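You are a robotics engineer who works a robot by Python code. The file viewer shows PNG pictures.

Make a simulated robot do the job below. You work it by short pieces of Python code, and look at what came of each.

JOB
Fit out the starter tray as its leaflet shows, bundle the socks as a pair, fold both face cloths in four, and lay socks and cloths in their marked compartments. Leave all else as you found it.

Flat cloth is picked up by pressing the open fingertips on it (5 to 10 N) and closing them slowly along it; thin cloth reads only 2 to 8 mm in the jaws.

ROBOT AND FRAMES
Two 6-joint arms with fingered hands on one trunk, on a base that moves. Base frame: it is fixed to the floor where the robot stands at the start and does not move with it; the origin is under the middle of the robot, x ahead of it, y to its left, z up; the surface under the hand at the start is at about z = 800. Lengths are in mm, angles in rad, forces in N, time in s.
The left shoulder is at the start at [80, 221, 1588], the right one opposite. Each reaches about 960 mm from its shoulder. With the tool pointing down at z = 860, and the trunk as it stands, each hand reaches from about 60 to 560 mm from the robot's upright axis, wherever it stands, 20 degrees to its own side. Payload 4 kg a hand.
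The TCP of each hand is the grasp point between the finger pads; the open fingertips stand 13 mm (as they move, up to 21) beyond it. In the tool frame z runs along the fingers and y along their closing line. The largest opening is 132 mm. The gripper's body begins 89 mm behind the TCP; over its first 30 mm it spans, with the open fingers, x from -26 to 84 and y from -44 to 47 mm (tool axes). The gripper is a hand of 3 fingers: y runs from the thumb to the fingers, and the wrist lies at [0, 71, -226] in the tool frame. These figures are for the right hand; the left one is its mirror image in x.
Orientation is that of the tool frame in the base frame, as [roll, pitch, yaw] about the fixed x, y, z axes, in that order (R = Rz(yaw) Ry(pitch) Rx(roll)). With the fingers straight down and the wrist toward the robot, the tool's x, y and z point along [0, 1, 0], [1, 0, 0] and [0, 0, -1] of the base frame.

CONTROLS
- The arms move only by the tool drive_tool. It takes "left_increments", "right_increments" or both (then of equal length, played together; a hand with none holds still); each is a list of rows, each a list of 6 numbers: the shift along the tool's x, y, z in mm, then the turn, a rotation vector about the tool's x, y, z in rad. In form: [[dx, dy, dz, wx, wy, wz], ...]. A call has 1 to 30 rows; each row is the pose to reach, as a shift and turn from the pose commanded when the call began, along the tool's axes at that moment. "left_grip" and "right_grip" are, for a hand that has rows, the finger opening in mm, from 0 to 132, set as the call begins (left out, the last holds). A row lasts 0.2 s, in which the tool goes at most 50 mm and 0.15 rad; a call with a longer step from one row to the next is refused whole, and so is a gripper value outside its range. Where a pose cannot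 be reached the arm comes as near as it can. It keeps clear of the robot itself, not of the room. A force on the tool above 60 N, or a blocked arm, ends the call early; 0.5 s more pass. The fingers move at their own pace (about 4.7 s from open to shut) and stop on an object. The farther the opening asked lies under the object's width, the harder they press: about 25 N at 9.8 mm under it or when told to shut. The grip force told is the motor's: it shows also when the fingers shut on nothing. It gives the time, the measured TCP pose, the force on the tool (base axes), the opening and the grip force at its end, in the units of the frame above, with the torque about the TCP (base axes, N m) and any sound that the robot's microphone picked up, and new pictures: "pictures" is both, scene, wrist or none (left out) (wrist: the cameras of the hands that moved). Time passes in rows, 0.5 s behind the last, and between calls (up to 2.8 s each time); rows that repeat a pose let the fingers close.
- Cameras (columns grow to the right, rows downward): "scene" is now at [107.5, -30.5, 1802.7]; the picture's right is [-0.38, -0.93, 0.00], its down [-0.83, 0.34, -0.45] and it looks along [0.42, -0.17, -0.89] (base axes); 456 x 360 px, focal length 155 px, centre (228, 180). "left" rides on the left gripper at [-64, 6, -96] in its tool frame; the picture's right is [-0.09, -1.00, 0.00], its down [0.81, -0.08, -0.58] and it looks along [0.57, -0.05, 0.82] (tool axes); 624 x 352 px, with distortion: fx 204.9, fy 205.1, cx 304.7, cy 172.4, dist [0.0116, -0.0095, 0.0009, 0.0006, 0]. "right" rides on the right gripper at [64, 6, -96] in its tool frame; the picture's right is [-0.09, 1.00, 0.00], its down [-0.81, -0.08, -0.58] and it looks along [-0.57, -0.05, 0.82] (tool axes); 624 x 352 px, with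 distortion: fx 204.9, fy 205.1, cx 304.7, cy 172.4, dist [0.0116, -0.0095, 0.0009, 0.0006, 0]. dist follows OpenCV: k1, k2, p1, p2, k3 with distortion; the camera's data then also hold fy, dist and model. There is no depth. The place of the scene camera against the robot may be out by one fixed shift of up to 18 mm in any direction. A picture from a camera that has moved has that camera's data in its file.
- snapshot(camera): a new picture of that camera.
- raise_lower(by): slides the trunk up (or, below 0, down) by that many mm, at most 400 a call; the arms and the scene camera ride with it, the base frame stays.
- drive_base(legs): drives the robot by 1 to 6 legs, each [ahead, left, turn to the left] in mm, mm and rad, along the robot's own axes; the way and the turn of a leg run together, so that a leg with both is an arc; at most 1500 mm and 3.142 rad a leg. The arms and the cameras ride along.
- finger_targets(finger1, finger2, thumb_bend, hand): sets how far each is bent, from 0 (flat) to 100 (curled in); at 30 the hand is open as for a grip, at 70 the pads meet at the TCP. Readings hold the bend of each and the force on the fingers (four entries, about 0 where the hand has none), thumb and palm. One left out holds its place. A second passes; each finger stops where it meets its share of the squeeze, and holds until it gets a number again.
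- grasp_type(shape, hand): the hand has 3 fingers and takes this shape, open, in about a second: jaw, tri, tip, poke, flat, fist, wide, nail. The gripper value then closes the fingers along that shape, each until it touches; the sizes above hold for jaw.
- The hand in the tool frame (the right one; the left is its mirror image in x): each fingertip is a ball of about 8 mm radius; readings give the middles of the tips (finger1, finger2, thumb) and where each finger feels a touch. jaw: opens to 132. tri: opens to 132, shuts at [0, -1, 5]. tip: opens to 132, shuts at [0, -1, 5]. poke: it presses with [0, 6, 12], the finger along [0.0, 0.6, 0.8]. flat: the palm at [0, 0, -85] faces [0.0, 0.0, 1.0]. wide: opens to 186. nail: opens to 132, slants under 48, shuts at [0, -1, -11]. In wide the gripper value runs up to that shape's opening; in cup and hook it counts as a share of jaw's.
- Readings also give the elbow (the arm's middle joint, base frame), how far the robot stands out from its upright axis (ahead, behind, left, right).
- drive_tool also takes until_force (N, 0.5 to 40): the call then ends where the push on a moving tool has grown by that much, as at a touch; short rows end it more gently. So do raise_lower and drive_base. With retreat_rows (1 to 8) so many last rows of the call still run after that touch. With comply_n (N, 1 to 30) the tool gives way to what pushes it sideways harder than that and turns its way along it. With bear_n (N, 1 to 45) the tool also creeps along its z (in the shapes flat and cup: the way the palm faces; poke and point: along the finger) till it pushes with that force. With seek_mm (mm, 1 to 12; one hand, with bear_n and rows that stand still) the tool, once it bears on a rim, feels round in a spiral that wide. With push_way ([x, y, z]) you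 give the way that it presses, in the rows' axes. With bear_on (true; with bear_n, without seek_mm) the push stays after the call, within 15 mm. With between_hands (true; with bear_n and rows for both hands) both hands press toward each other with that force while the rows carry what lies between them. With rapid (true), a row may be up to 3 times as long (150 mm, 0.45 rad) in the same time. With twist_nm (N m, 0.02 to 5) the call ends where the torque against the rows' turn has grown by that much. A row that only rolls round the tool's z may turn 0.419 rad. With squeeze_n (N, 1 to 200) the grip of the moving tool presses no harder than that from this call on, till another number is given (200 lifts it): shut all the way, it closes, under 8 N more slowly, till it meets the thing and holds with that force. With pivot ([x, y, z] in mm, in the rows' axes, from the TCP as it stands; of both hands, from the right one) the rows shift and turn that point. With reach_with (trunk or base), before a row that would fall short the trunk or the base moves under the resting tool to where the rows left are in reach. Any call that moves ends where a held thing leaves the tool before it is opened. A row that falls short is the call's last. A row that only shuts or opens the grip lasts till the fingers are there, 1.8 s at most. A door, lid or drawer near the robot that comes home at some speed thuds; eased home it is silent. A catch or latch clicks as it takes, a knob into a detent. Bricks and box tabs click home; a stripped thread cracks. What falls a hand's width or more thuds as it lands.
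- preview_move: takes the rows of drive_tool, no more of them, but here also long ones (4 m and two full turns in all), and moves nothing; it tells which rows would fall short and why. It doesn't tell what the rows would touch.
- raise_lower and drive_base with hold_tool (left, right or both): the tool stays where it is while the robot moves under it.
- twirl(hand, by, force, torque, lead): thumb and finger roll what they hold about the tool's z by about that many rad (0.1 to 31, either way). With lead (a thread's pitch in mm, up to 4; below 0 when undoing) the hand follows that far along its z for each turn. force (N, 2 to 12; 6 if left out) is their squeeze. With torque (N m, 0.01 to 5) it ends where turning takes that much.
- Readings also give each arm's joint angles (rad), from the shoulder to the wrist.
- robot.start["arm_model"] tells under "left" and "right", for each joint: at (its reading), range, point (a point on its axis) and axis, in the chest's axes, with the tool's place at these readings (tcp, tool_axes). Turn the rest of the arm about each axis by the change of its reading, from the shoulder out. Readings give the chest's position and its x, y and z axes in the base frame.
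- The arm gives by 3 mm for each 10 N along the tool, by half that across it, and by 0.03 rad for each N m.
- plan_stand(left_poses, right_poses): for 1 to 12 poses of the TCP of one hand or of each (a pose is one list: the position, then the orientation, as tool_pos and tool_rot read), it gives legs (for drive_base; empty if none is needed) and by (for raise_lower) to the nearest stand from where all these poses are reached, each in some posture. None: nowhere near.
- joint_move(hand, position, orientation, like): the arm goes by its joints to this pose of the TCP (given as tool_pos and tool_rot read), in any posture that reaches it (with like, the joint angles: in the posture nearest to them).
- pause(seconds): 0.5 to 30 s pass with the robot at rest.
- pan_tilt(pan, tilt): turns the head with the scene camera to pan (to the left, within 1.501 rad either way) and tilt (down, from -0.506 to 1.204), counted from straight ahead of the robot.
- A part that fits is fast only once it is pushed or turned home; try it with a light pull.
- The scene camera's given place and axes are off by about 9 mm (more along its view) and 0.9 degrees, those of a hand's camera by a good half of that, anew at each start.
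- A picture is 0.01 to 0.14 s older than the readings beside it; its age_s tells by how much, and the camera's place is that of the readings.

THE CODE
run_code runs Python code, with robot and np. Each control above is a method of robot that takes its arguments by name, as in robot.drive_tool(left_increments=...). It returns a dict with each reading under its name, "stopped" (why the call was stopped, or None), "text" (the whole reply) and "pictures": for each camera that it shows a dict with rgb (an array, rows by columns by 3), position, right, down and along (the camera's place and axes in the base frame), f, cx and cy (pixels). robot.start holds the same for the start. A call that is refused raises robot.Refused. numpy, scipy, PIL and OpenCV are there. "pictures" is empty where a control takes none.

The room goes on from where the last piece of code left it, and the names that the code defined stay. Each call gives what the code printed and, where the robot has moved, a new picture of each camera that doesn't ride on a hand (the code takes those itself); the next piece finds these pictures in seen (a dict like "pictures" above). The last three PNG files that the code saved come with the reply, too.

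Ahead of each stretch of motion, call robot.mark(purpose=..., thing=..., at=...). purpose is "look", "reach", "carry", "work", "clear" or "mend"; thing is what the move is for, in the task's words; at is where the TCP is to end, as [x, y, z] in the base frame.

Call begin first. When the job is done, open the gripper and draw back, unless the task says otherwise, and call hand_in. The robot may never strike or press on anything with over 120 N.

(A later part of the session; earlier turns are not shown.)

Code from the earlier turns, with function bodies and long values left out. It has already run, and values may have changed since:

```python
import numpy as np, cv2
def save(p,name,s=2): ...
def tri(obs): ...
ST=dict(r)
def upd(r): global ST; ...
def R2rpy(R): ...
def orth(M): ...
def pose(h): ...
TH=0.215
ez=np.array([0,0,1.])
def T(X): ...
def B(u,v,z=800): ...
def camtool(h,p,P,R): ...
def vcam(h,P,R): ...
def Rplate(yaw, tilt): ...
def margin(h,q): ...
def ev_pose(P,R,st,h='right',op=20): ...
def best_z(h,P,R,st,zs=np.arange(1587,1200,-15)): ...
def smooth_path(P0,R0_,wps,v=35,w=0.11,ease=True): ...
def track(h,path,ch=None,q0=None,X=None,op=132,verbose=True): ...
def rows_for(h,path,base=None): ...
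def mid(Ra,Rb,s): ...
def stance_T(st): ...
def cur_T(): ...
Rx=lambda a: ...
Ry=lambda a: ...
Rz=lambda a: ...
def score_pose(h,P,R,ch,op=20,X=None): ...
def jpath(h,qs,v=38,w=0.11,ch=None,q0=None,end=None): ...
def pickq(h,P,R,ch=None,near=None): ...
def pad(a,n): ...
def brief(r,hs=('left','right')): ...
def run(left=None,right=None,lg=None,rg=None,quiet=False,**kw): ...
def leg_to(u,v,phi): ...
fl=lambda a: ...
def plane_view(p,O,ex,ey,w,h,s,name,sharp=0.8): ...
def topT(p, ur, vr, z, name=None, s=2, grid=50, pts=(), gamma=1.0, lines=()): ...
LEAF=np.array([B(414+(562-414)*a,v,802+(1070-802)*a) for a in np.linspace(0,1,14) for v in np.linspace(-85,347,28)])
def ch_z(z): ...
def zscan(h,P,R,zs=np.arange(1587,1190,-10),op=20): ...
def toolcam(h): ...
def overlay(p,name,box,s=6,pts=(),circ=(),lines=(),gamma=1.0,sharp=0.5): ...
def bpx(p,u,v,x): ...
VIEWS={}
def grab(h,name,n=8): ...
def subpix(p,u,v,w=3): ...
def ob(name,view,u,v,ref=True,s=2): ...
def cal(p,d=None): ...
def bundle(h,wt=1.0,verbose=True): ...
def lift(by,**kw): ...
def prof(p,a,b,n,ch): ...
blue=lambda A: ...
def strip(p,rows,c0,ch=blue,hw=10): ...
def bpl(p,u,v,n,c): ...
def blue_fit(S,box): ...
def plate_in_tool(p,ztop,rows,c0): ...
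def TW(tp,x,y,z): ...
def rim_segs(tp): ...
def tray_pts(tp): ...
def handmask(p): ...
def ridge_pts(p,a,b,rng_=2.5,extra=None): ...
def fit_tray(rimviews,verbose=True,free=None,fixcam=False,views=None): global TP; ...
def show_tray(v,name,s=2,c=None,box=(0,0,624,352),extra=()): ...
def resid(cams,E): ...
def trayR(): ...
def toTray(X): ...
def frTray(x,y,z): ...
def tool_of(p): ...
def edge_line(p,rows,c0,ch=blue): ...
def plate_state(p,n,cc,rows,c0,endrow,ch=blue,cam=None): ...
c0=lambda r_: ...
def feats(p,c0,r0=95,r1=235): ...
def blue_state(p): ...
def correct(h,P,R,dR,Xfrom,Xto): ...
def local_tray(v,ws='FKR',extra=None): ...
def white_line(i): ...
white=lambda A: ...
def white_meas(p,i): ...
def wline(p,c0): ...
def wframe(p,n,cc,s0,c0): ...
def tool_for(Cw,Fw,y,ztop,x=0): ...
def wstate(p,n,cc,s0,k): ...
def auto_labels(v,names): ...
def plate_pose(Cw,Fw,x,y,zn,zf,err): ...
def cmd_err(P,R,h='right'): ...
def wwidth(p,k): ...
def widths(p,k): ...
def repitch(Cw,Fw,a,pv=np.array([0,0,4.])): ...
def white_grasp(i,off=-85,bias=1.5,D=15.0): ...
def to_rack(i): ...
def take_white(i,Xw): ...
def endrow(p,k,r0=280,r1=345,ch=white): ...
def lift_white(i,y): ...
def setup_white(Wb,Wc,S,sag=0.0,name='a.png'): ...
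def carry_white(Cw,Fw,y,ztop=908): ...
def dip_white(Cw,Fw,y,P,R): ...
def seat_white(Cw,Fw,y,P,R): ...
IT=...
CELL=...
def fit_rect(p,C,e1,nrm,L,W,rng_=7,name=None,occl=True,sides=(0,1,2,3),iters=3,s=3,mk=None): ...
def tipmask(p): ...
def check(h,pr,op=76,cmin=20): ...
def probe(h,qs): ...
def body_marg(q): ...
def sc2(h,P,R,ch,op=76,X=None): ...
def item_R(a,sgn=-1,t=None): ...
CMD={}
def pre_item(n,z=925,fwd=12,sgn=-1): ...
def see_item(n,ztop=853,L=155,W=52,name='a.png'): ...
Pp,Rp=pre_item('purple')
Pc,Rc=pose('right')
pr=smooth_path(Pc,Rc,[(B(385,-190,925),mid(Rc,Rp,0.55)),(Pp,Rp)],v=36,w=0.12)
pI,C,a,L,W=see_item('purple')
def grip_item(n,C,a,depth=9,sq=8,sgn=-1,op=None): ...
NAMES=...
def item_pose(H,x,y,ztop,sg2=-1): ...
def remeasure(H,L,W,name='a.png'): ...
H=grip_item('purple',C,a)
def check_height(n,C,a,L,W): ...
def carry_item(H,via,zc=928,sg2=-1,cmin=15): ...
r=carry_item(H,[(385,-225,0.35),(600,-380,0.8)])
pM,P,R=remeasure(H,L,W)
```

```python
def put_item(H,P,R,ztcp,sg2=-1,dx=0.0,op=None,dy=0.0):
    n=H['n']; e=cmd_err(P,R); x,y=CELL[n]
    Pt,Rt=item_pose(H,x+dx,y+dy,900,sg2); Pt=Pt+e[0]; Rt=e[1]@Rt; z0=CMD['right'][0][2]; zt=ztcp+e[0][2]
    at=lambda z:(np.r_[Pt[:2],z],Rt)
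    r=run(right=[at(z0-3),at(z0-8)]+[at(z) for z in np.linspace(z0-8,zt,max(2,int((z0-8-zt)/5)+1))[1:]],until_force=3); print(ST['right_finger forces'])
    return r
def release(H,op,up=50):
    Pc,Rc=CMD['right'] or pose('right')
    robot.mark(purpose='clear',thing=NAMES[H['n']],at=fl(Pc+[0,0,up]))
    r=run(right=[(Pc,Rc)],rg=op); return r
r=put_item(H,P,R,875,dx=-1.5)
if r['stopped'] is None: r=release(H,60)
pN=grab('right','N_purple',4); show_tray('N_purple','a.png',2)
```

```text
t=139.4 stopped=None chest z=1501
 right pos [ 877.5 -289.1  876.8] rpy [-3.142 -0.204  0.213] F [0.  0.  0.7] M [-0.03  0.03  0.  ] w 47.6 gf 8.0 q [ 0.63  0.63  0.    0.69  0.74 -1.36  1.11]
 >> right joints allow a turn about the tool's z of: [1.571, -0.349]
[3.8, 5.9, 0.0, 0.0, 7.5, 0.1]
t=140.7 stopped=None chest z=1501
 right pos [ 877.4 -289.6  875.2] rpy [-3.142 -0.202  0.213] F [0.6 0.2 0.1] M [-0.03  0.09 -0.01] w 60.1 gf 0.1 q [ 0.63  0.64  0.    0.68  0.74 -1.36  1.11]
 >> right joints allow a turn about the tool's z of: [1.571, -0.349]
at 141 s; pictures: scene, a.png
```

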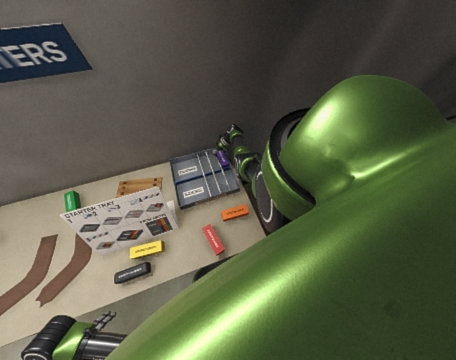

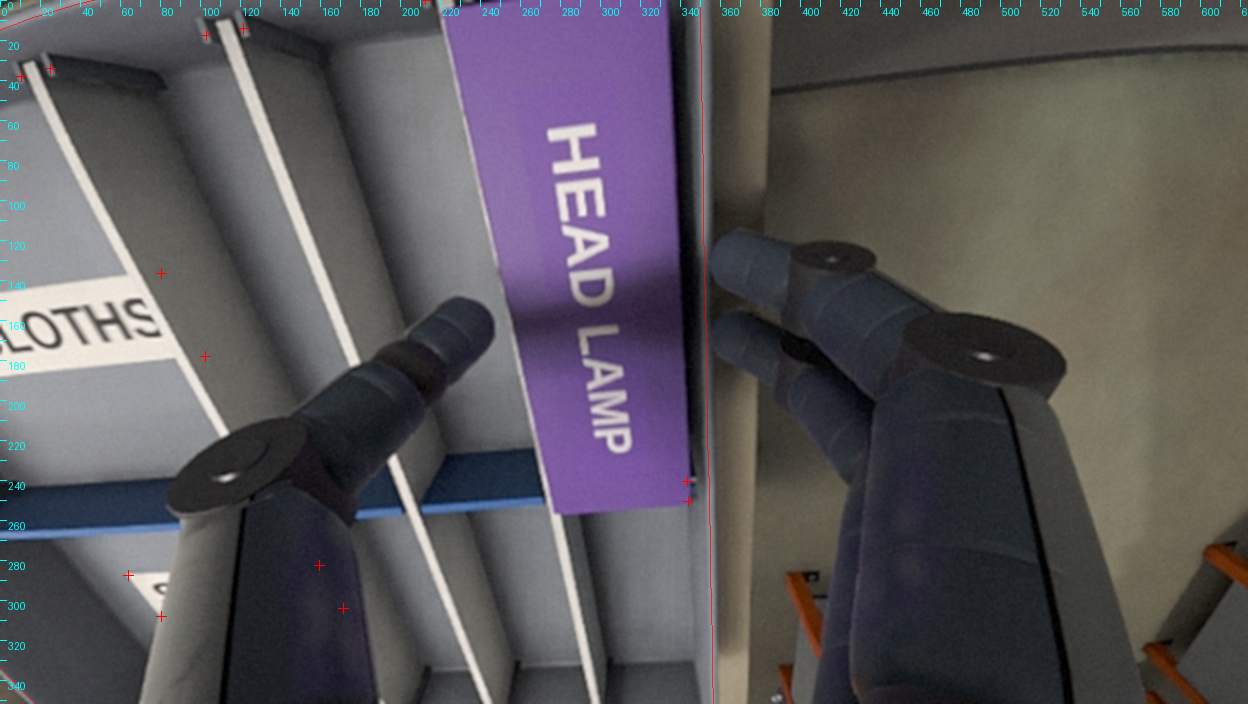

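```python
def seated(p,n,L,W,zt):
    C,e1,L2,W2=fit_rect(p,frTray(*CELL[n],zt),trayR()[:,0],ez,L,W,rng_=6); h=p['position'][2]-zt
    print(n,'in tray',toTray(C).round(1),'L,W',round(L2,1),round(W2,1),'top z by width',round(zt+h*(1-W/W2),1))
seated(pN,'purple',156.5,51.9,860)
def go_item(n,via,sgn=-1,op=76):
    Pp,Rp=pre_item(n,sgn=sgn); Pc,Rc=CMD['right'] or pose('right')
    pr=smooth_path(Pc,Rc,[(np.r_[Pc[:2],max(Pc[2]+25,905)],Rc)]+[(B(u,v,920),mid(Rc,Rp,s)) for u,v,s in via]+[(Pp,Rp)],v=40,w=0.12); check('right',pr)
    robot.mark(purpose='reach',thing=NAMES[n],at=fl(B(*IT[n][:2],850))); return run(right=pr,rg=op)
r=go_item('yellow',[(590,-370,0.2),(365,-170,0.65)],op=72)
pI,C,a,L,W=see_item('yellow',854)
```

```text
n [30, 30, 0, 9] purple in tray [  88.4 -161.5  860. ] L,W 156.5 52.2 top z by width 860.7
right 24 rows {'clear': 45.49, 'marg': 0.18, 'jump': 0.19} end q [-0.68  0.41  0.    1.19  0.72 -1.7   1.17]
t=147.1 stopped=None chest z=1501
 right pos [328.6 174.3 925. ] rpy [ 3.138 -0.201  1.702] F [ 0.1 -0.6 -0.2] M [ 0.11  0.   -0.04] w 70.6 gf 0.1 q [-0.69  0.4   0.    1.22  0.72 -1.7   1.18]
 >> right joints allow a turn about the tool's z of: [1.745, -0.698]
n [30, 30, 9, 9] yellow [350.3  90.1 854. ] ang 1.483 L,W 154.5 51.4
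at 147 s; pictures: scene, a.png
```

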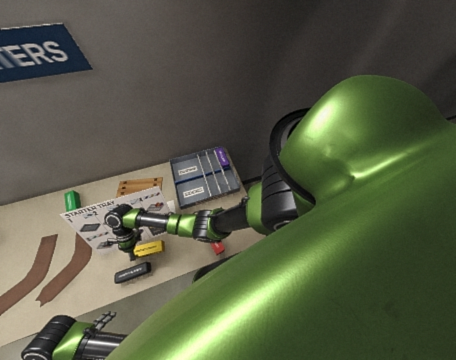

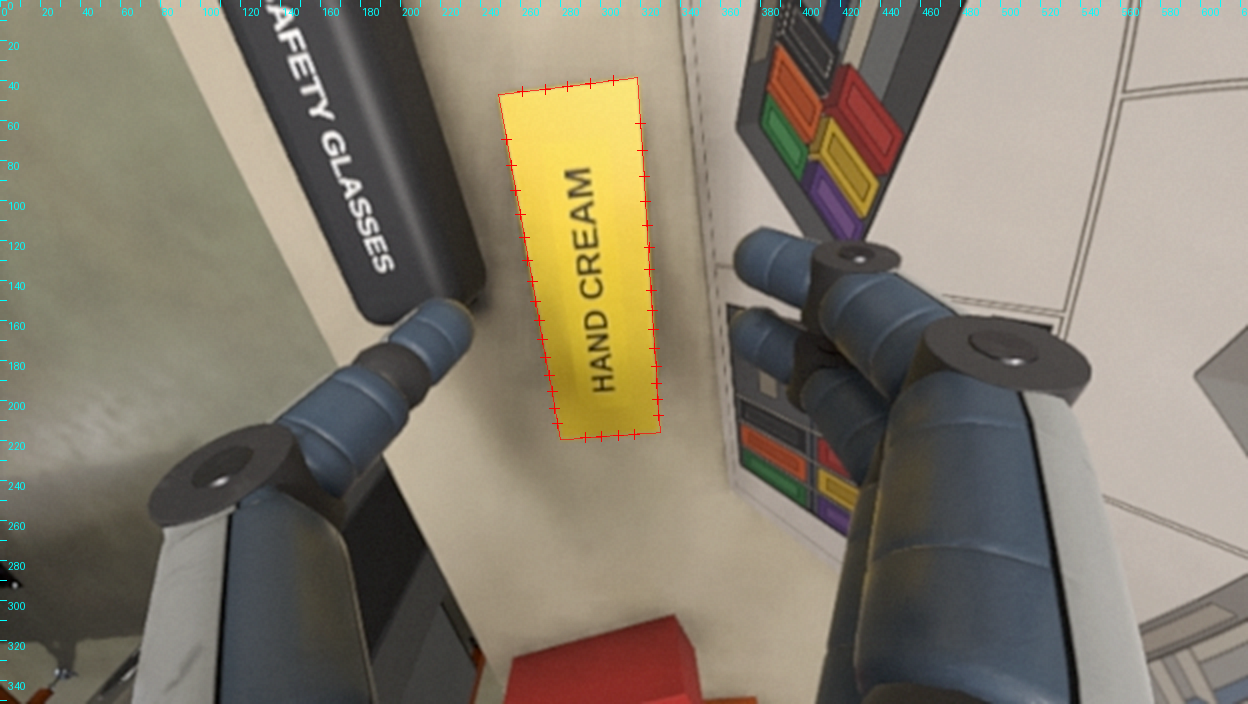

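```python
cP=cal(VIEWS['I_purple']); cY=cal(pI)
X_,e_=tri([(cP,365.7,18.7),(cY,280.5,219.5)]); print('yellow corner',T(X_),e_)
X2,e_=tri([(cP,398.7,259.5),(cY,337.5,307.5)]); print('red corner',T(X2),e_)
zt=float(np.clip(X_[2],846,857)); IT['yellow']=(*T(C)[:2],a)
C,e1,L,W=fit_rect(pI,np.r_[C[:2],zt],[np.cos(TH+a),np.sin(TH+a),0],ez,L,W); print(T(C),L,W)
H=grip_item('yellow',C,a,depth=8.5); dz=check_height('yellow',C,a,L,W); save(VIEWS['K_yellow'],'a.png',2)
```

```text
yellow corner [317.725  14.766 852.42 ] [array([0., 0.]), array([-0., -0.])]
red corner [ 363.393 -237.456  806.767] [array([-10.5, -14.3]), array([ 7.1, 12.7])]
n [30, 30, 9, 9] [350.113  89.66  852.42 ] 155.88883738960195 51.83483521197094
t=150.3 stopped=None chest z=1501
 right pos [323.2 161.5 848.3] rpy [ 3.138 -0.201  1.702] F [-0.6 -0.7  0.1] M [ 0.11 -0.06 -0.05] w 47.6 gf 8.3 q [-0.69  0.4   0.    0.99  0.71 -1.53  1.03]
 >> right joints allow a turn about the tool's z of: [1.745, -4.363]
[3.5, 3.1, 0.0, 0.1, 6.8, 0.1] [[12.2, 32.2, 5.1], [-12.0, 32.4, 4.8], [0.6, -33.0, 4.3]]
n [30, 29, 0, 9] W far 51.83 near 51.88 -> top z 852.7 W 51.8
at 150 s; pictures: scene, a.png
```

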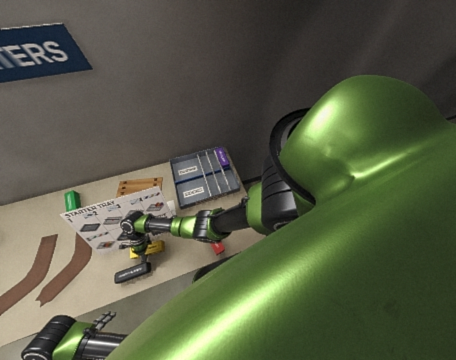

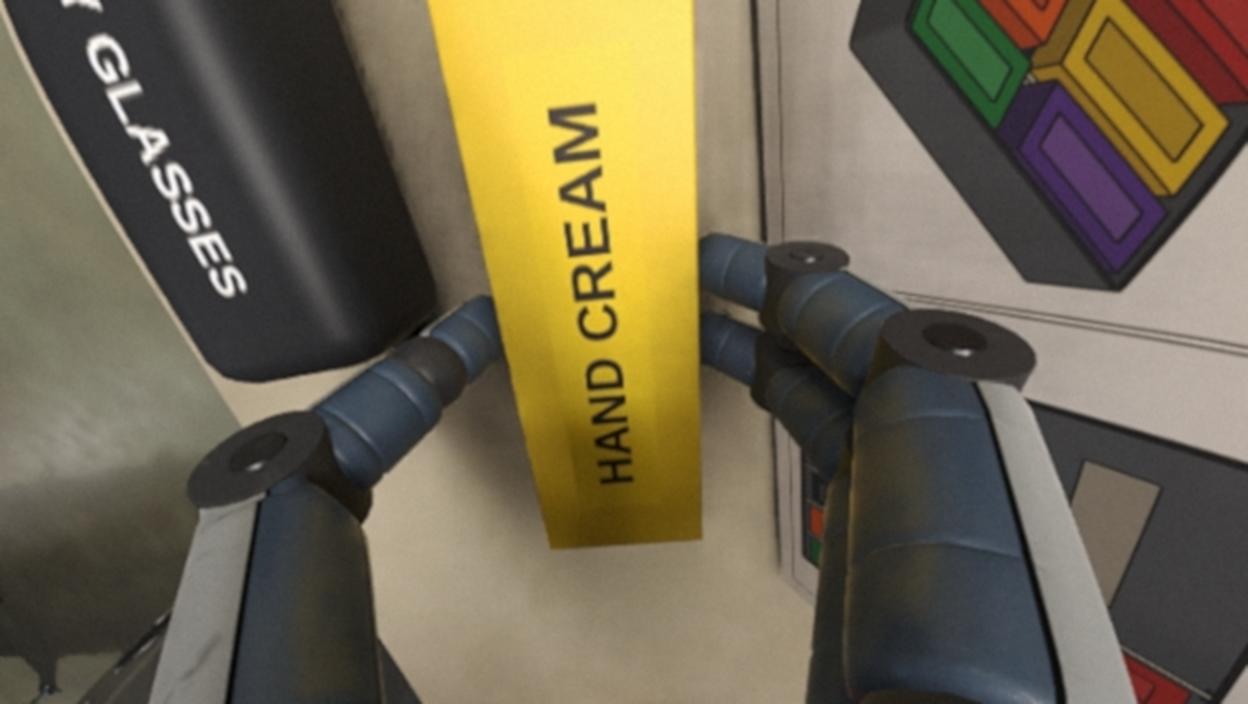

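```python
r=carry_item(H,[(340,-60,0.05),(400,-230,0.42),(610,-365,0.85)])
pM,P,R=remeasure(H,L,W)
```

```text
right 26 rows {'clear': 26.78, 'marg': 0.15, 'jump': 0.18} end q [ 0.51  0.56  0.    0.93  0.72 -1.43  1.31]
box-leaflet 38
t=156.9 stopped=None chest z=1501
 right pos [ 861.9 -225.9  918. ] rpy [ 3.14  -0.204  0.22 ] F [ 0.3 -0.1 -1.7] M [ 0.04  0.04 -0.02] w 47.6 gf 8.2 q [ 0.51  0.53  0.    0.98  0.72 -1.44  1.32]
 >> right joints allow a turn about the tool's z of: [1.396, -4.538]
load [ 0.9  0.6 -1.8] [3.6, 3.5, 0.0, 0.0, 7.0, 0.0]
n [25, 20, 0, 9] in hand shift [-1.   0.3 -0.2] turn [ 0.     0.    -0.001] L,W 155.9 51.3 tray [ 90.4 -97.9 922.1] yaw -0.001
at 157 s; pictures: scene, a.png
```

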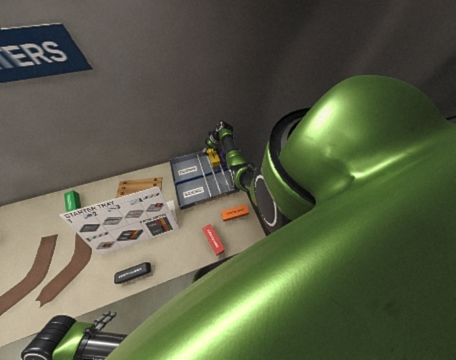

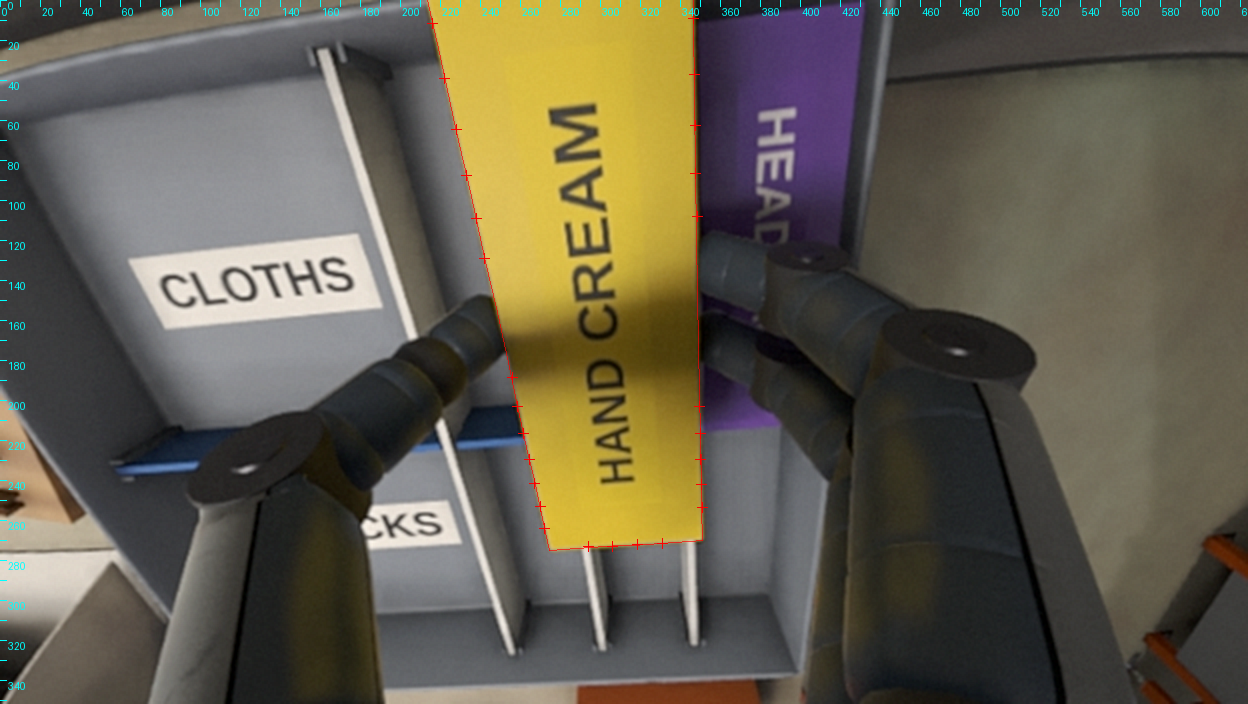

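```python
r=put_item(H,P,R,876.5); assert r['stopped'] is None
r=release(H,60)
pN=grab('right','N_yellow',4); seated(pN,'yellow',L,W,856.5); show_tray('N_yellow','b.png',2)
Cr,e1,Lr,Wr=fit_rect(VIEWS['I_purple'],B(285,-244,853),[np.cos(TH+0.2),np.sin(TH+0.2),0],ez,155,52,rng_=12); print(T(Cr),np.arctan2(e1[1],e1[0])-TH,Lr,Wr)
r=go_item('red',[(560,-330,0.4)])
pI,C,a,L,W=see_item('red',853)
```

```text
t=159.1 stopped=None chest z=1501
 right pos [ 863.3 -226.5  876.8] rpy [ 3.142 -0.202  0.22 ] F [ 0.6 -0.3 -1.8] M [0.07 0.1  0.02] w 47.6 gf 7.8 q [ 0.52  0.58  0.    0.78  0.74 -1.32  1.21]
 >> right joints allow a turn about the tool's z of: [1.396, -0.524]
[3.5, 3.5, 0.1, 0.0, 6.9, 0.0]
t=160.8 stopped=None chest z=1501
 right pos [ 862.9 -226.7  876.7] rpy [ 3.14  -0.204  0.22 ] F [0.1 0.7 0.5] M [ 0.    0.05 -0.03] w 59.7 gf 0.0 q [ 0.52  0.58  0.    0.78  0.74 -1.32  1.21]
 >> right joints allow a turn about the tool's z of: [1.396, -0.524]
n [30, 30, 0, 9] yellow in tray [ 91.4 -97.9 856.5] L,W 155.9 52.3 top z by width 857.6
n [30, 24, 9, 9] [ 283.636 -249.87   853.   ] 0.22500981220527153 160.65877927430262 33.90921497427292
right 17 rows {'clear': 148.97, 'marg': 0.31, 'jump': 0.19} end q [-0.47 -0.7   0.    2.25  0.5  -1.01  2.03]
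t=165.7 stopped=None chest z=1501
 right pos [ 342.  -171.9  924.8] rpy [-3.14  -0.199  0.411] F [ 0.  -0.5 -0.6] M [ 0.11 -0.02 -0.01] w 75.7 gf 0.2 q [-0.48 -0.7   0.    2.26  0.49 -1.    2.04]
 >> right joints allow a turn about the tool's z of: [0.524, -1.396]
n [30, 30, 9, 9] red [ 284.2 -251.7  853. ] ang 0.233 L,W 161.8 53.4
at 166 s; pictures: scene, b.png, a.png
```

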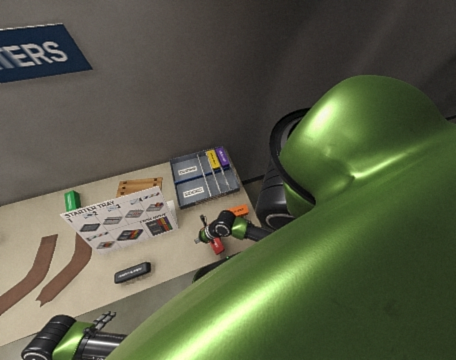

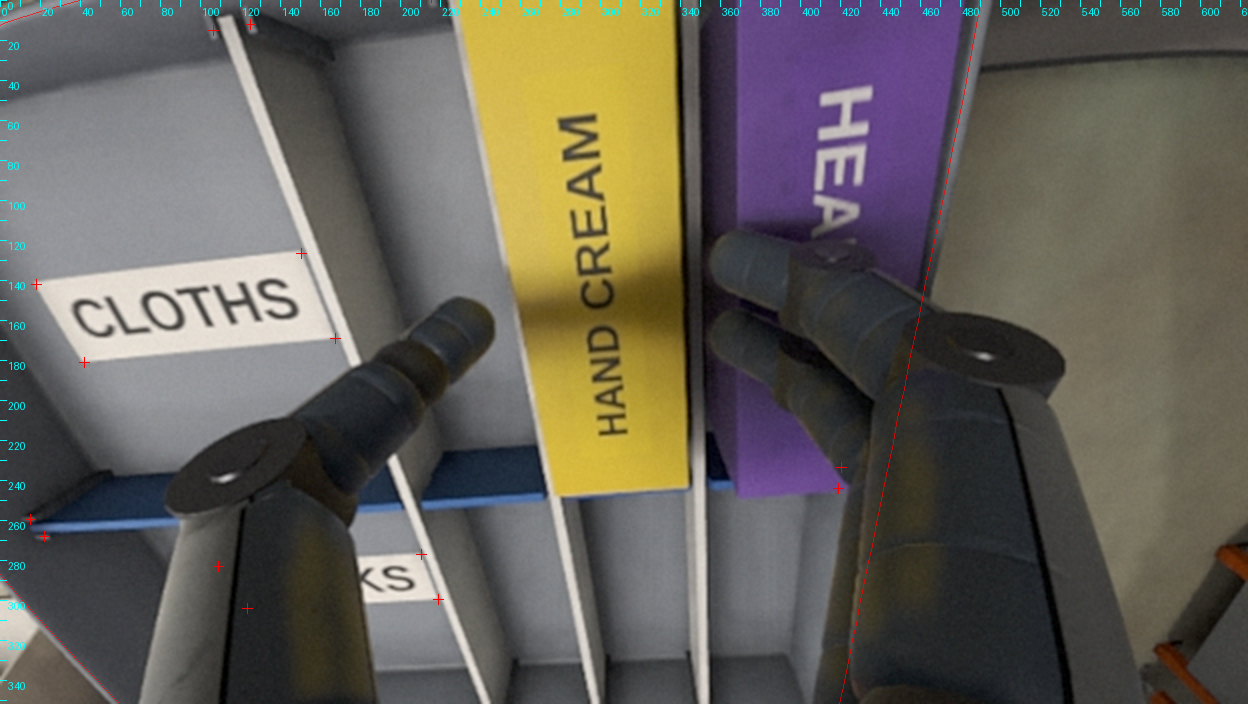

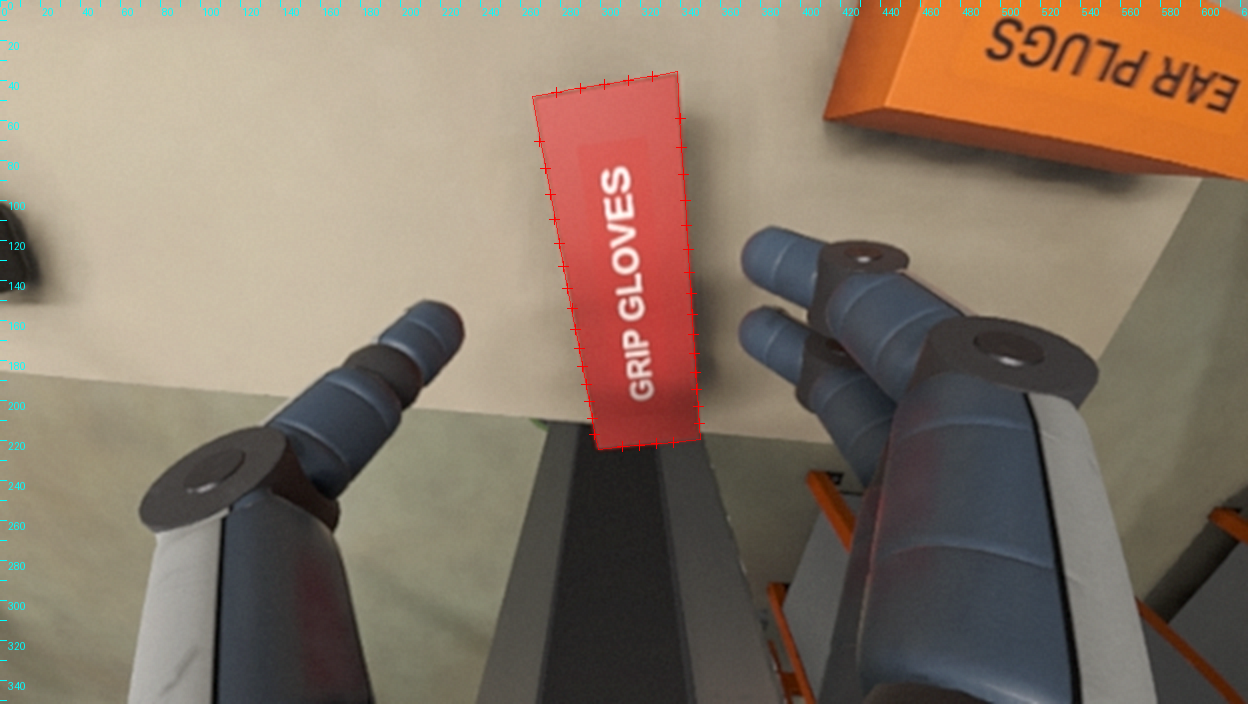

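```python
cR=cal(pI)
zz=[tri([(cP,a1/2,b1/2),(cR,a2/2,b2/2)]) for a1,b1,a2,b2 in[(539,577,598,449),(797,519,533,97),(568,631,701,439)]]; print([(T(x).round(1),e) for x,e in zz])
zt=float(np.mean([x[2] for x,e in zz]))
C,e1,L,W=fit_rect(pI,np.r_[C[:2],zt],[np.cos(TH+a),np.sin(TH+a),0],ez,L,W); print(T(C),L,W)
H=grip_item('red',C,a,depth=8.5); dz=check_height('red',C,a,L,W)
r=carry_item(H,[(520,-300,0.5)])
pM,P,R=remeasure(H,L,W)
```

```text
[(array([ 204.8, -243.9,  858.2]), [array([-0.5,  0.5]), array([-0.1, -0.8])]), (array([ 355.4, -208.5,  858.4]), [array([ 0.6, -0.1]), array([0.3, 1. ])]), (array([ 215.6, -294.9,  857.9]), [array([-0.1,  0.1]), array([-0. , -0.2])])]
n [30, 30, 9, 9] [ 285.734 -251.357  858.196] 157.0464195398445 51.86770835614784
t=169.1 stopped=None chest z=1501
 right pos [ 331.6 -185.1  853.7] rpy [-3.14  -0.199  0.445] F [ 0.6 -0.2  0.4] M [0.05 0.1  0.01] w 47.6 gf 8.3 q [-0.48 -0.7   0.    2.04  0.59 -0.83  1.88]
 >> right joints allow a turn about the tool's z of: [0.175, -1.92]
[3.8, 3.6, 0.0, 0.1, 7.6, 0.0] [[12.8, 32.0, 4.7], [-12.4, 32.0, 4.4], [0.1, -31.9, 3.8]]
n [30, 29, 0, 9] W far 51.87 near 52.19 -> top z 859.7 W 51.4
right 18 rows {'clear': 153.57, 'marg': 0.32, 'jump': 0.19} end q [ 0.4   0.55  0.    0.94  0.72 -1.35  1.4 ]
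box-leaflet 142
t=173.4 stopped=None chest z=1501
 right pos [ 848.  -162.5  917.4] rpy [-3.14  -0.196  0.216] F [ 0.6  0.5 -0.7] M [-0.07  0.09 -0.02] w 47.2 gf 8.1 q [ 0.4   0.53  0.    0.98  0.72 -1.37  1.42]
 >> right joints allow a turn about the tool's z of: [1.222, -1.222]
load [ 0.   0.7 -1.1] [3.7, 4.0, 0.0, 0.1, 7.8, 0.0]
n [25, 19, 0, 9] in hand shift [-0.3 -0.4 -0.1] turn [ 0.001 -0.    -0.003] L,W 157.0 51.5 tray [ 91.5 -33.6 921.8] yaw 0.004
at 173 s; pictures: scene, a.png
```

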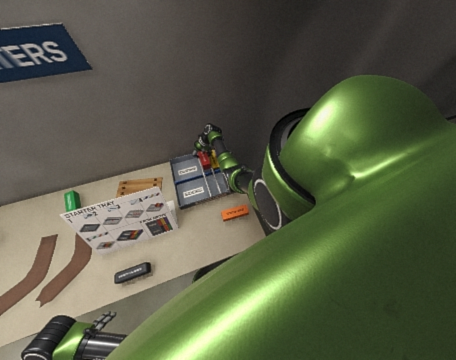

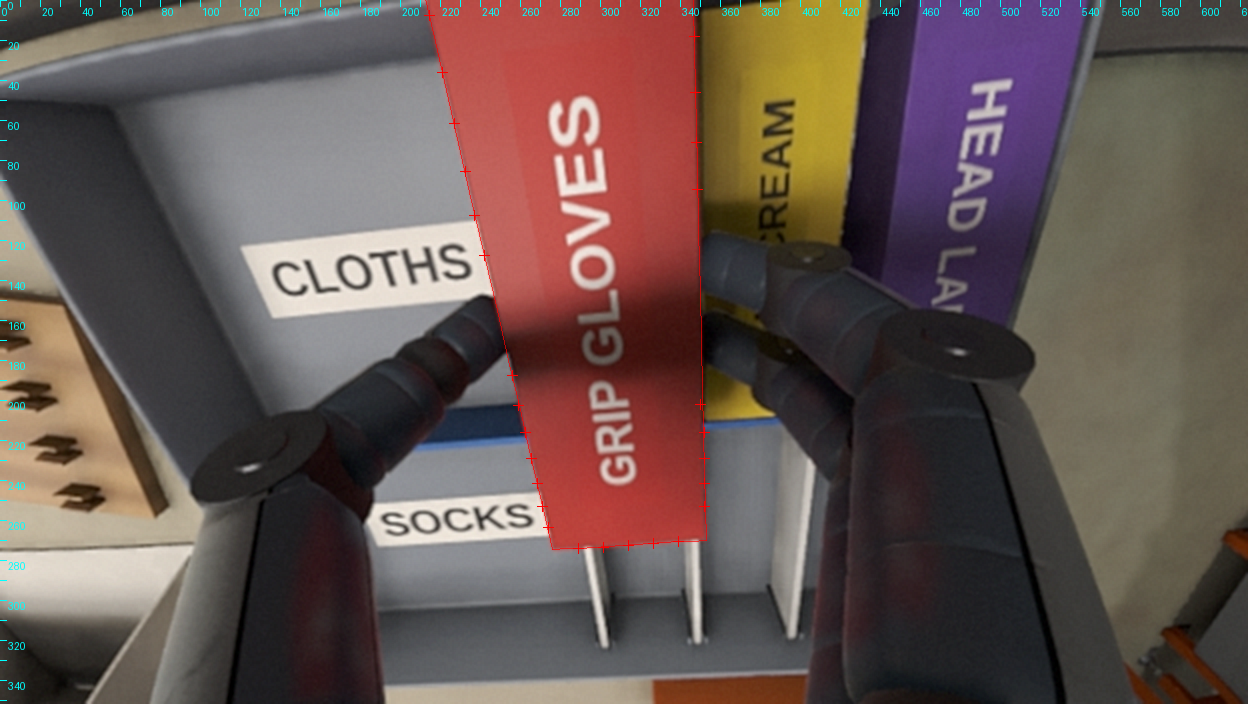

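```python
r=put_item(H,P,R,873); assert r['stopped'] is None
r=release(H,60)
pN=grab('right','N_red',4); seated(pN,'red',L,W,862); show_tray('N_red','b.png',2)
r=go_item('black',[(580,-310,0.2),(335,-150,0.65)],op=72)
pI=grab('right','I_black'); save(pI,'a.png',2)
```

```text
t=176.4 stopped=None chest z=1501
 right pos [ 847.9 -162.9  873.1] rpy [ 3.142 -0.202  0.208] F [ 0.6  0.  -0.3] M [0.   0.11 0.  ] w 47.2 gf 7.2 q [ 0.4   0.56  0.    0.8   0.74 -1.24  1.31]
 >> right joints allow a turn about the tool's z of: [1.222, -0.524]
[3.8, 3.9, 0.0, 0.0, 7.8, 0.0]
t=177.5 stopped=None chest z=1501
 right pos [ 847.7 -163.   873.6] rpy [ 3.142 -0.202  0.208] F [0.4 0.2 0.5] M [ 0.01  0.1  -0.01] w 59.3 gf 0.0 q [ 0.4   0.56  0.    0.8   0.74 -1.24  1.31]
 >> right joints allow a turn about the tool's z of: [1.222, -0.524]
n [30, 26, 0, 9] red in tray [ 90.8 -32.9 862. ] L,W 157.0 52.5 top z by width 863.5
right 26 rows {'clear': 96.89, 'marg': 0.25, 'jump': 0.23} end q [-0.88  0.58  0.    0.92  0.72 -1.54  1.19]
t=183.4 stopped=None chest z=1501
 right pos [223.2 233.4 925.9] rpy [-3.138 -0.201  1.787] F [ 0.1 -0.8  0.2] M [ 0.13 -0.03 -0.05] w 71.8 gf 0.0 q [-0.89  0.57  0.    0.94  0.72 -1.55  1.2 ]
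 >> right joints allow a turn about the tool's z of: [1.571, -4.363]
at 183 s; pictures: scene, b.png, a.png
```

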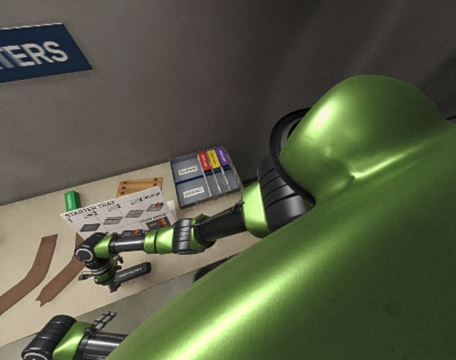

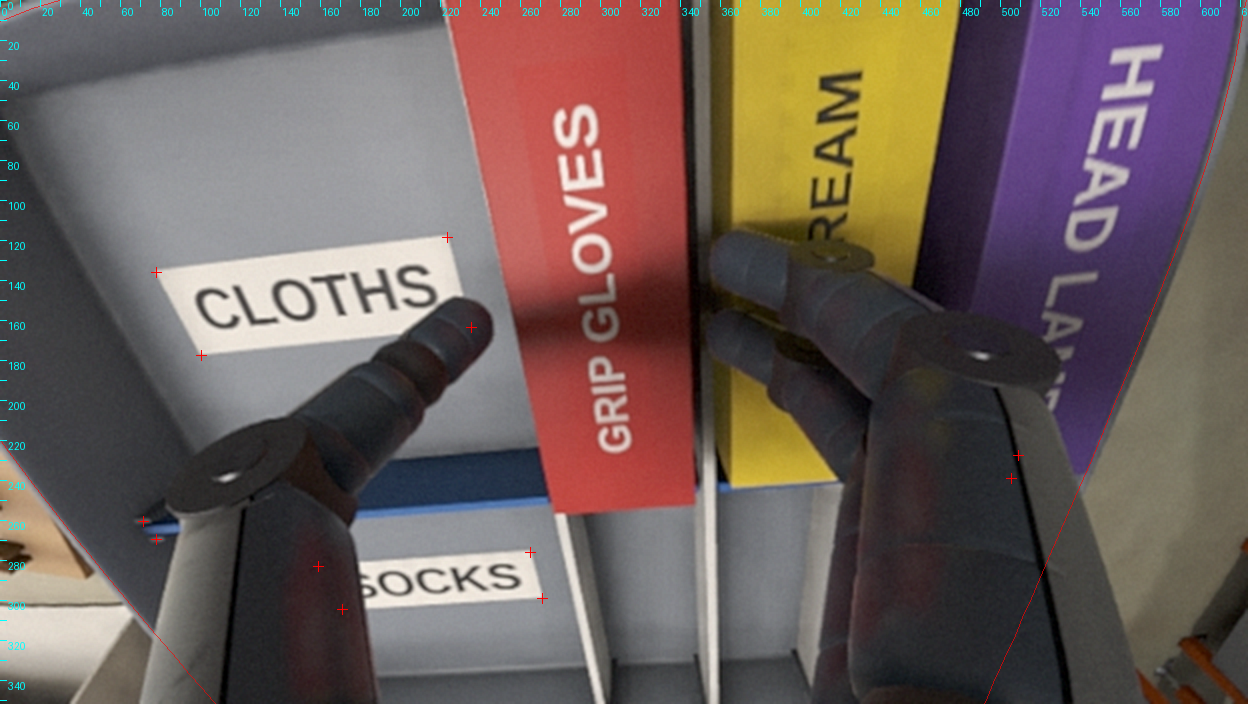

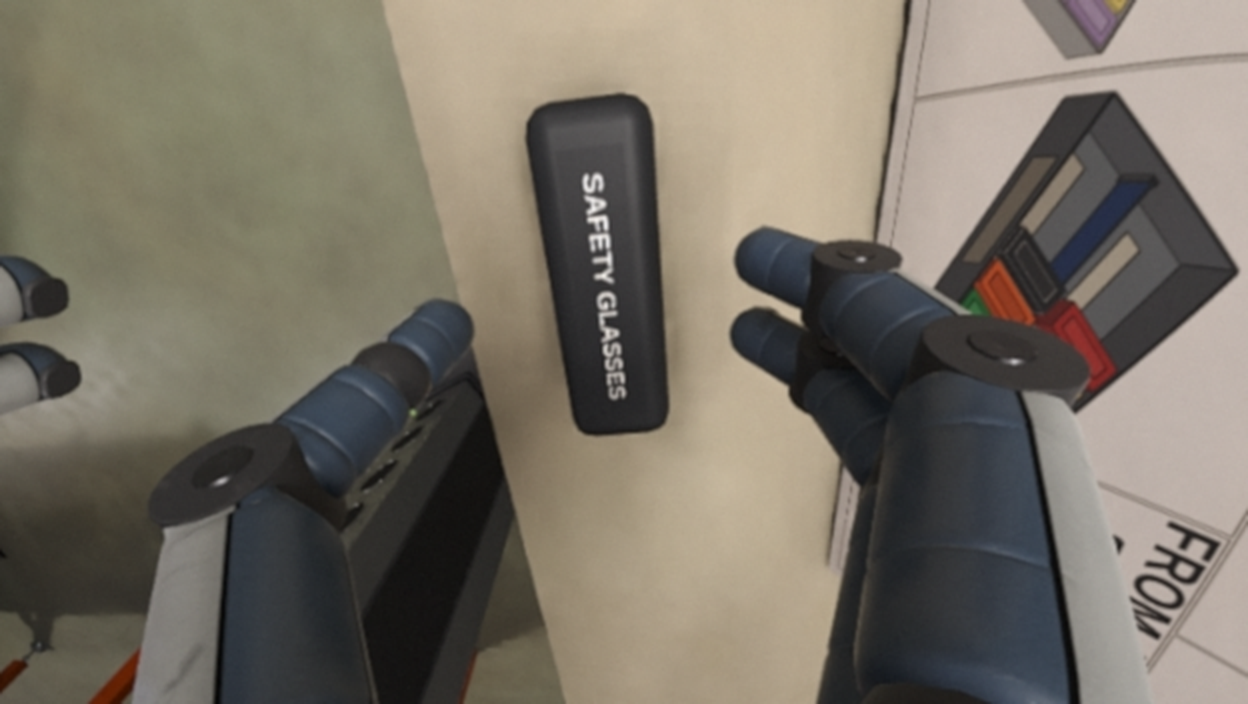

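```python
cB=cal(pI); X_,e_=tri([(cal(VIEWS['I_yellow']),378/2,264/2),(cB,617/2,394/2)]); print(T(X_),e_); zt=float(X_[2])
u,v,a=IT['black']
C,e1,L,W=fit_rect(pI,B(u,v,zt-7),[np.cos(TH+a),np.sin(TH+a),0],ez,152,50,name='a.png'); a=np.arctan2(e1[1],e1[0])-TH; print(T(C),a,L,W)
```

```text
[266.495 119.856 861.082] [array([ 0.2, -0.4]), array([-0.2,  0.3])]
n [30, 30, 9, 9] [266.762 167.361 854.082] 1.5752895748441234 150.36316862813757 48.95460256824917
at 183 s; pictures: a.png
```

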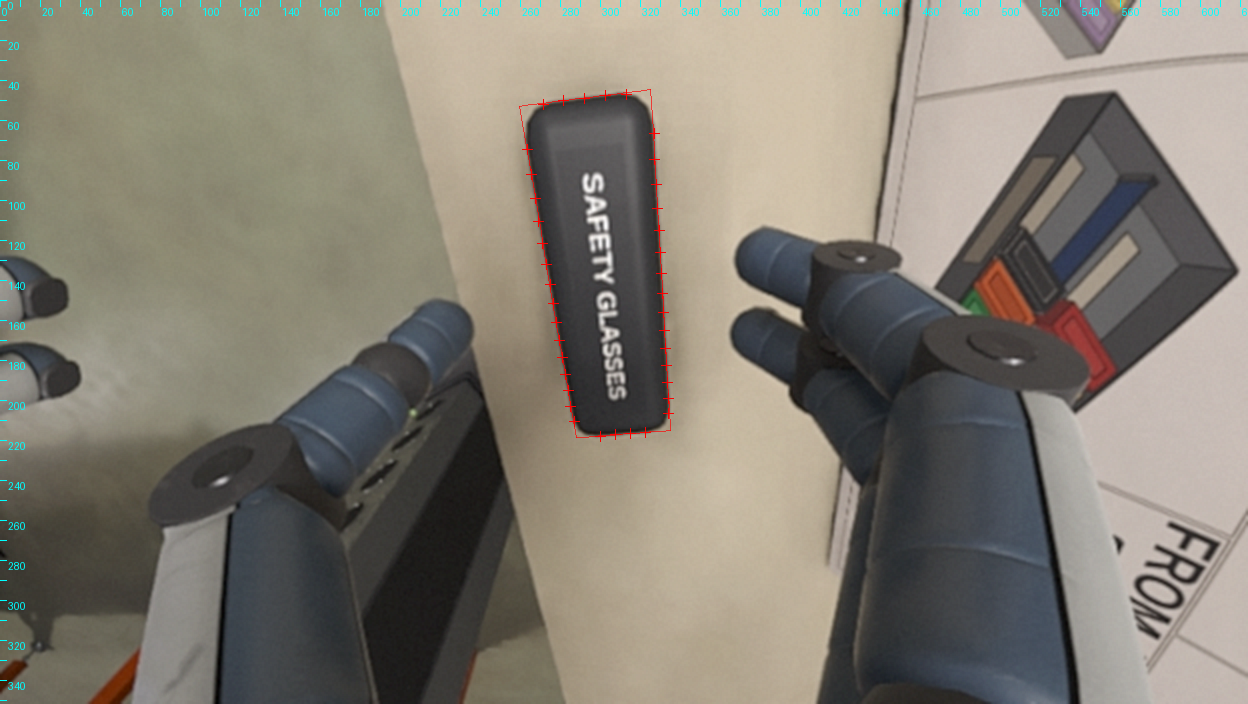

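```python
H=grip_item('black',C,a,depth=10.5,sq=10); dz=check_height('black',C,a,L,W)
r=carry_item(H,[(300,-40,0.15),(400,-240,0.55)])
pM,P,R=remeasure(H,L,W)
```

```text
t=187.6 stopped=None chest z=1501
 right pos [226.5 218.4 847.9] rpy [-3.14  -0.201  1.785] F [-0.2 -0.5  0.2] M [ 0.07 -0.03 -0.04] w 48.4 gf 10.2 q [-0.88  0.61  0.    0.63  0.74 -1.35  1.01]
 >> right joints allow a turn about the tool's z of: [1.571, -0.349]
[4.6, 4.7, 0.0, 0.0, 9.6, 0.0] [[11.5, 31.4, 4.8], [-12.3, 31.5, 5.1], [0.3, -32.5, 3.1]]
n [30, 29, 0, 9] W far 48.95 near 47.76 -> top z 848.1 W 50.6
right 23 rows {'clear': 96.99, 'marg': 0.27, 'jump': 0.18} end q [ 0.4  -0.    0.    1.71  0.7  -1.51  1.54]
box-leaflet 49
t=193.6 stopped=None chest z=1501
 right pos [ 668.  -204.4  915.7] rpy [ 3.142 -0.202  0.215] F [ 0.4  0.2 -0.7] M [-0.01  0.08 -0.01] w 47.2 gf 9.9 q [ 0.4  -0.01  0.    1.73  0.7  -1.52  1.55]
 >> right joints allow a turn about the tool's z of: [1.222, -0.873]
load [ 0.6  0.7 -0.9] [4.5, 4.6, 0.1, 0.1, 9.0, 0.0]
n [25, 20, 0, 9] in hand shift [-0.7  1.9 -0.1] turn [-0.001  0.     0.005] L,W 150.4 47.6 tray [-92.  -35.6 922. ] yaw -0.004
at 194 s; pictures: scene, a.png
```

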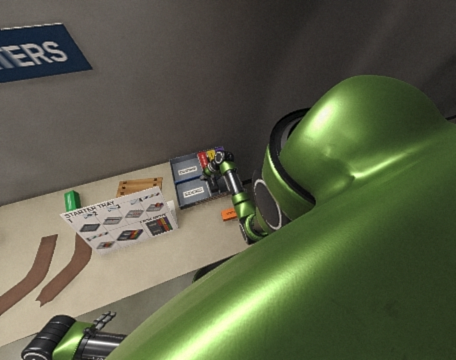

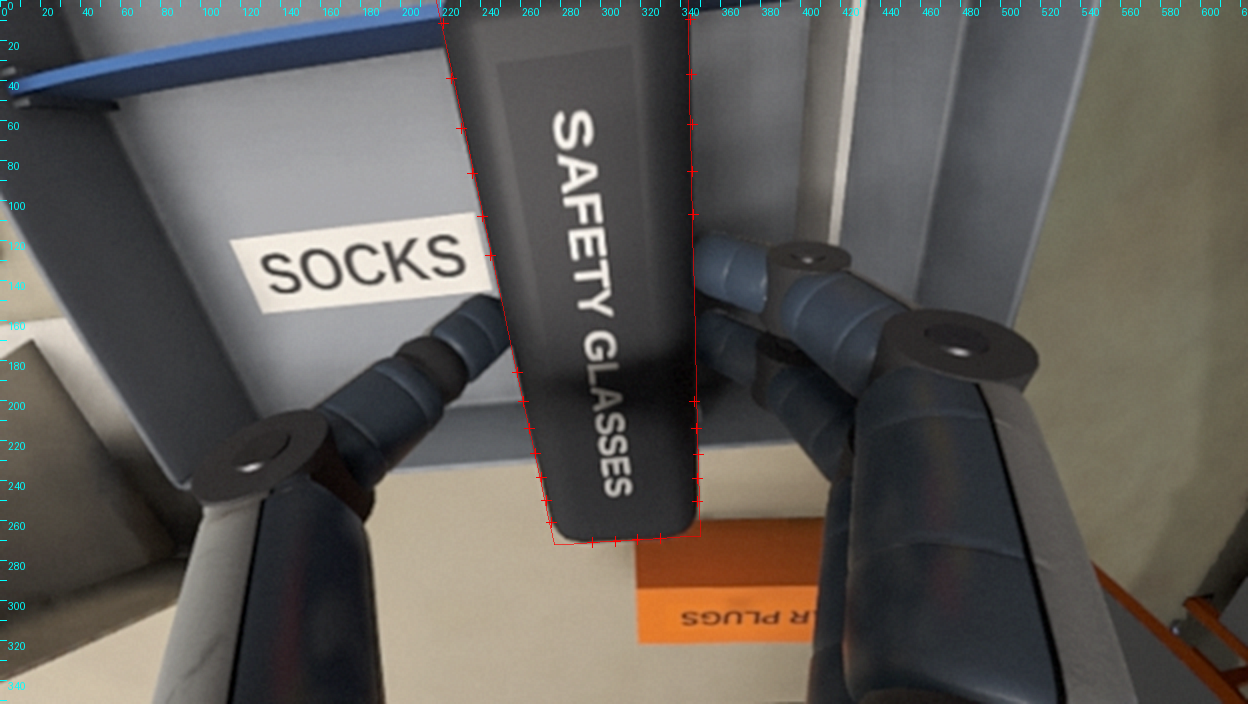

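```python
print(H.keys() if hasattr(H,'keys') else H)
print(P,R2rpy(R),L,W)
```

```text
dict_keys(['n', 'C', 'e1', 'up'])
[ 667.927 -203.507  915.8  ] [-3.139 -0.202  0.214] 150.36316862813757 48.95460256824917
at 194 s; pictures: none, as the robot has not moved
```

```python
r=put_item(H,P,R,859.5); print(r['stopped'])
if r['stopped'] is None:
    release(H,60)
    p=grab('right','N_black'); seated(p,'black',L,W,863); save(p['rgb'],'b.png') if False else None
    from PIL import Image
    Image.fromarray(np.clip(p['rgb'],0,255).astype('uint8')).resize((1248,704)).save('b.png')
```

```text
t=196.7 stopped=None chest z=1501
 right pos [ 668.5 -203.4  859.8] rpy [ 3.142 -0.202  0.215] F [ 0.9 -0.4 -0.9] M [0.08 0.13 0.02] w 47.2 gf 10.0 q [ 0.39 -0.    0.    1.56  0.71 -1.39  1.44]
 >> right joints allow a turn about the tool's z of: [1.222, -1.396]
[4.0, 5.0, 0.0, 0.1, 9.1, 0.1]
None
t=197.7 stopped=None chest z=1501
 right pos [ 668.4 -202.8  859.6] rpy [ 3.142 -0.202  0.215] F [ 0.6 -0.5  0.4] M [0.09 0.1  0.01] w 59.3 gf 0.0 q [ 0.39 -0.    0.    1.56  0.71 -1.39  1.44]
 >> right joints allow a turn about the tool's z of: [1.222, -1.396]
n [28, 20, 0, 7] black in tray [-88.2 -36.2 863. ] L,W 150.3 50.2 top z by width 865.6
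at 198 s; pictures: scene, b.png
```

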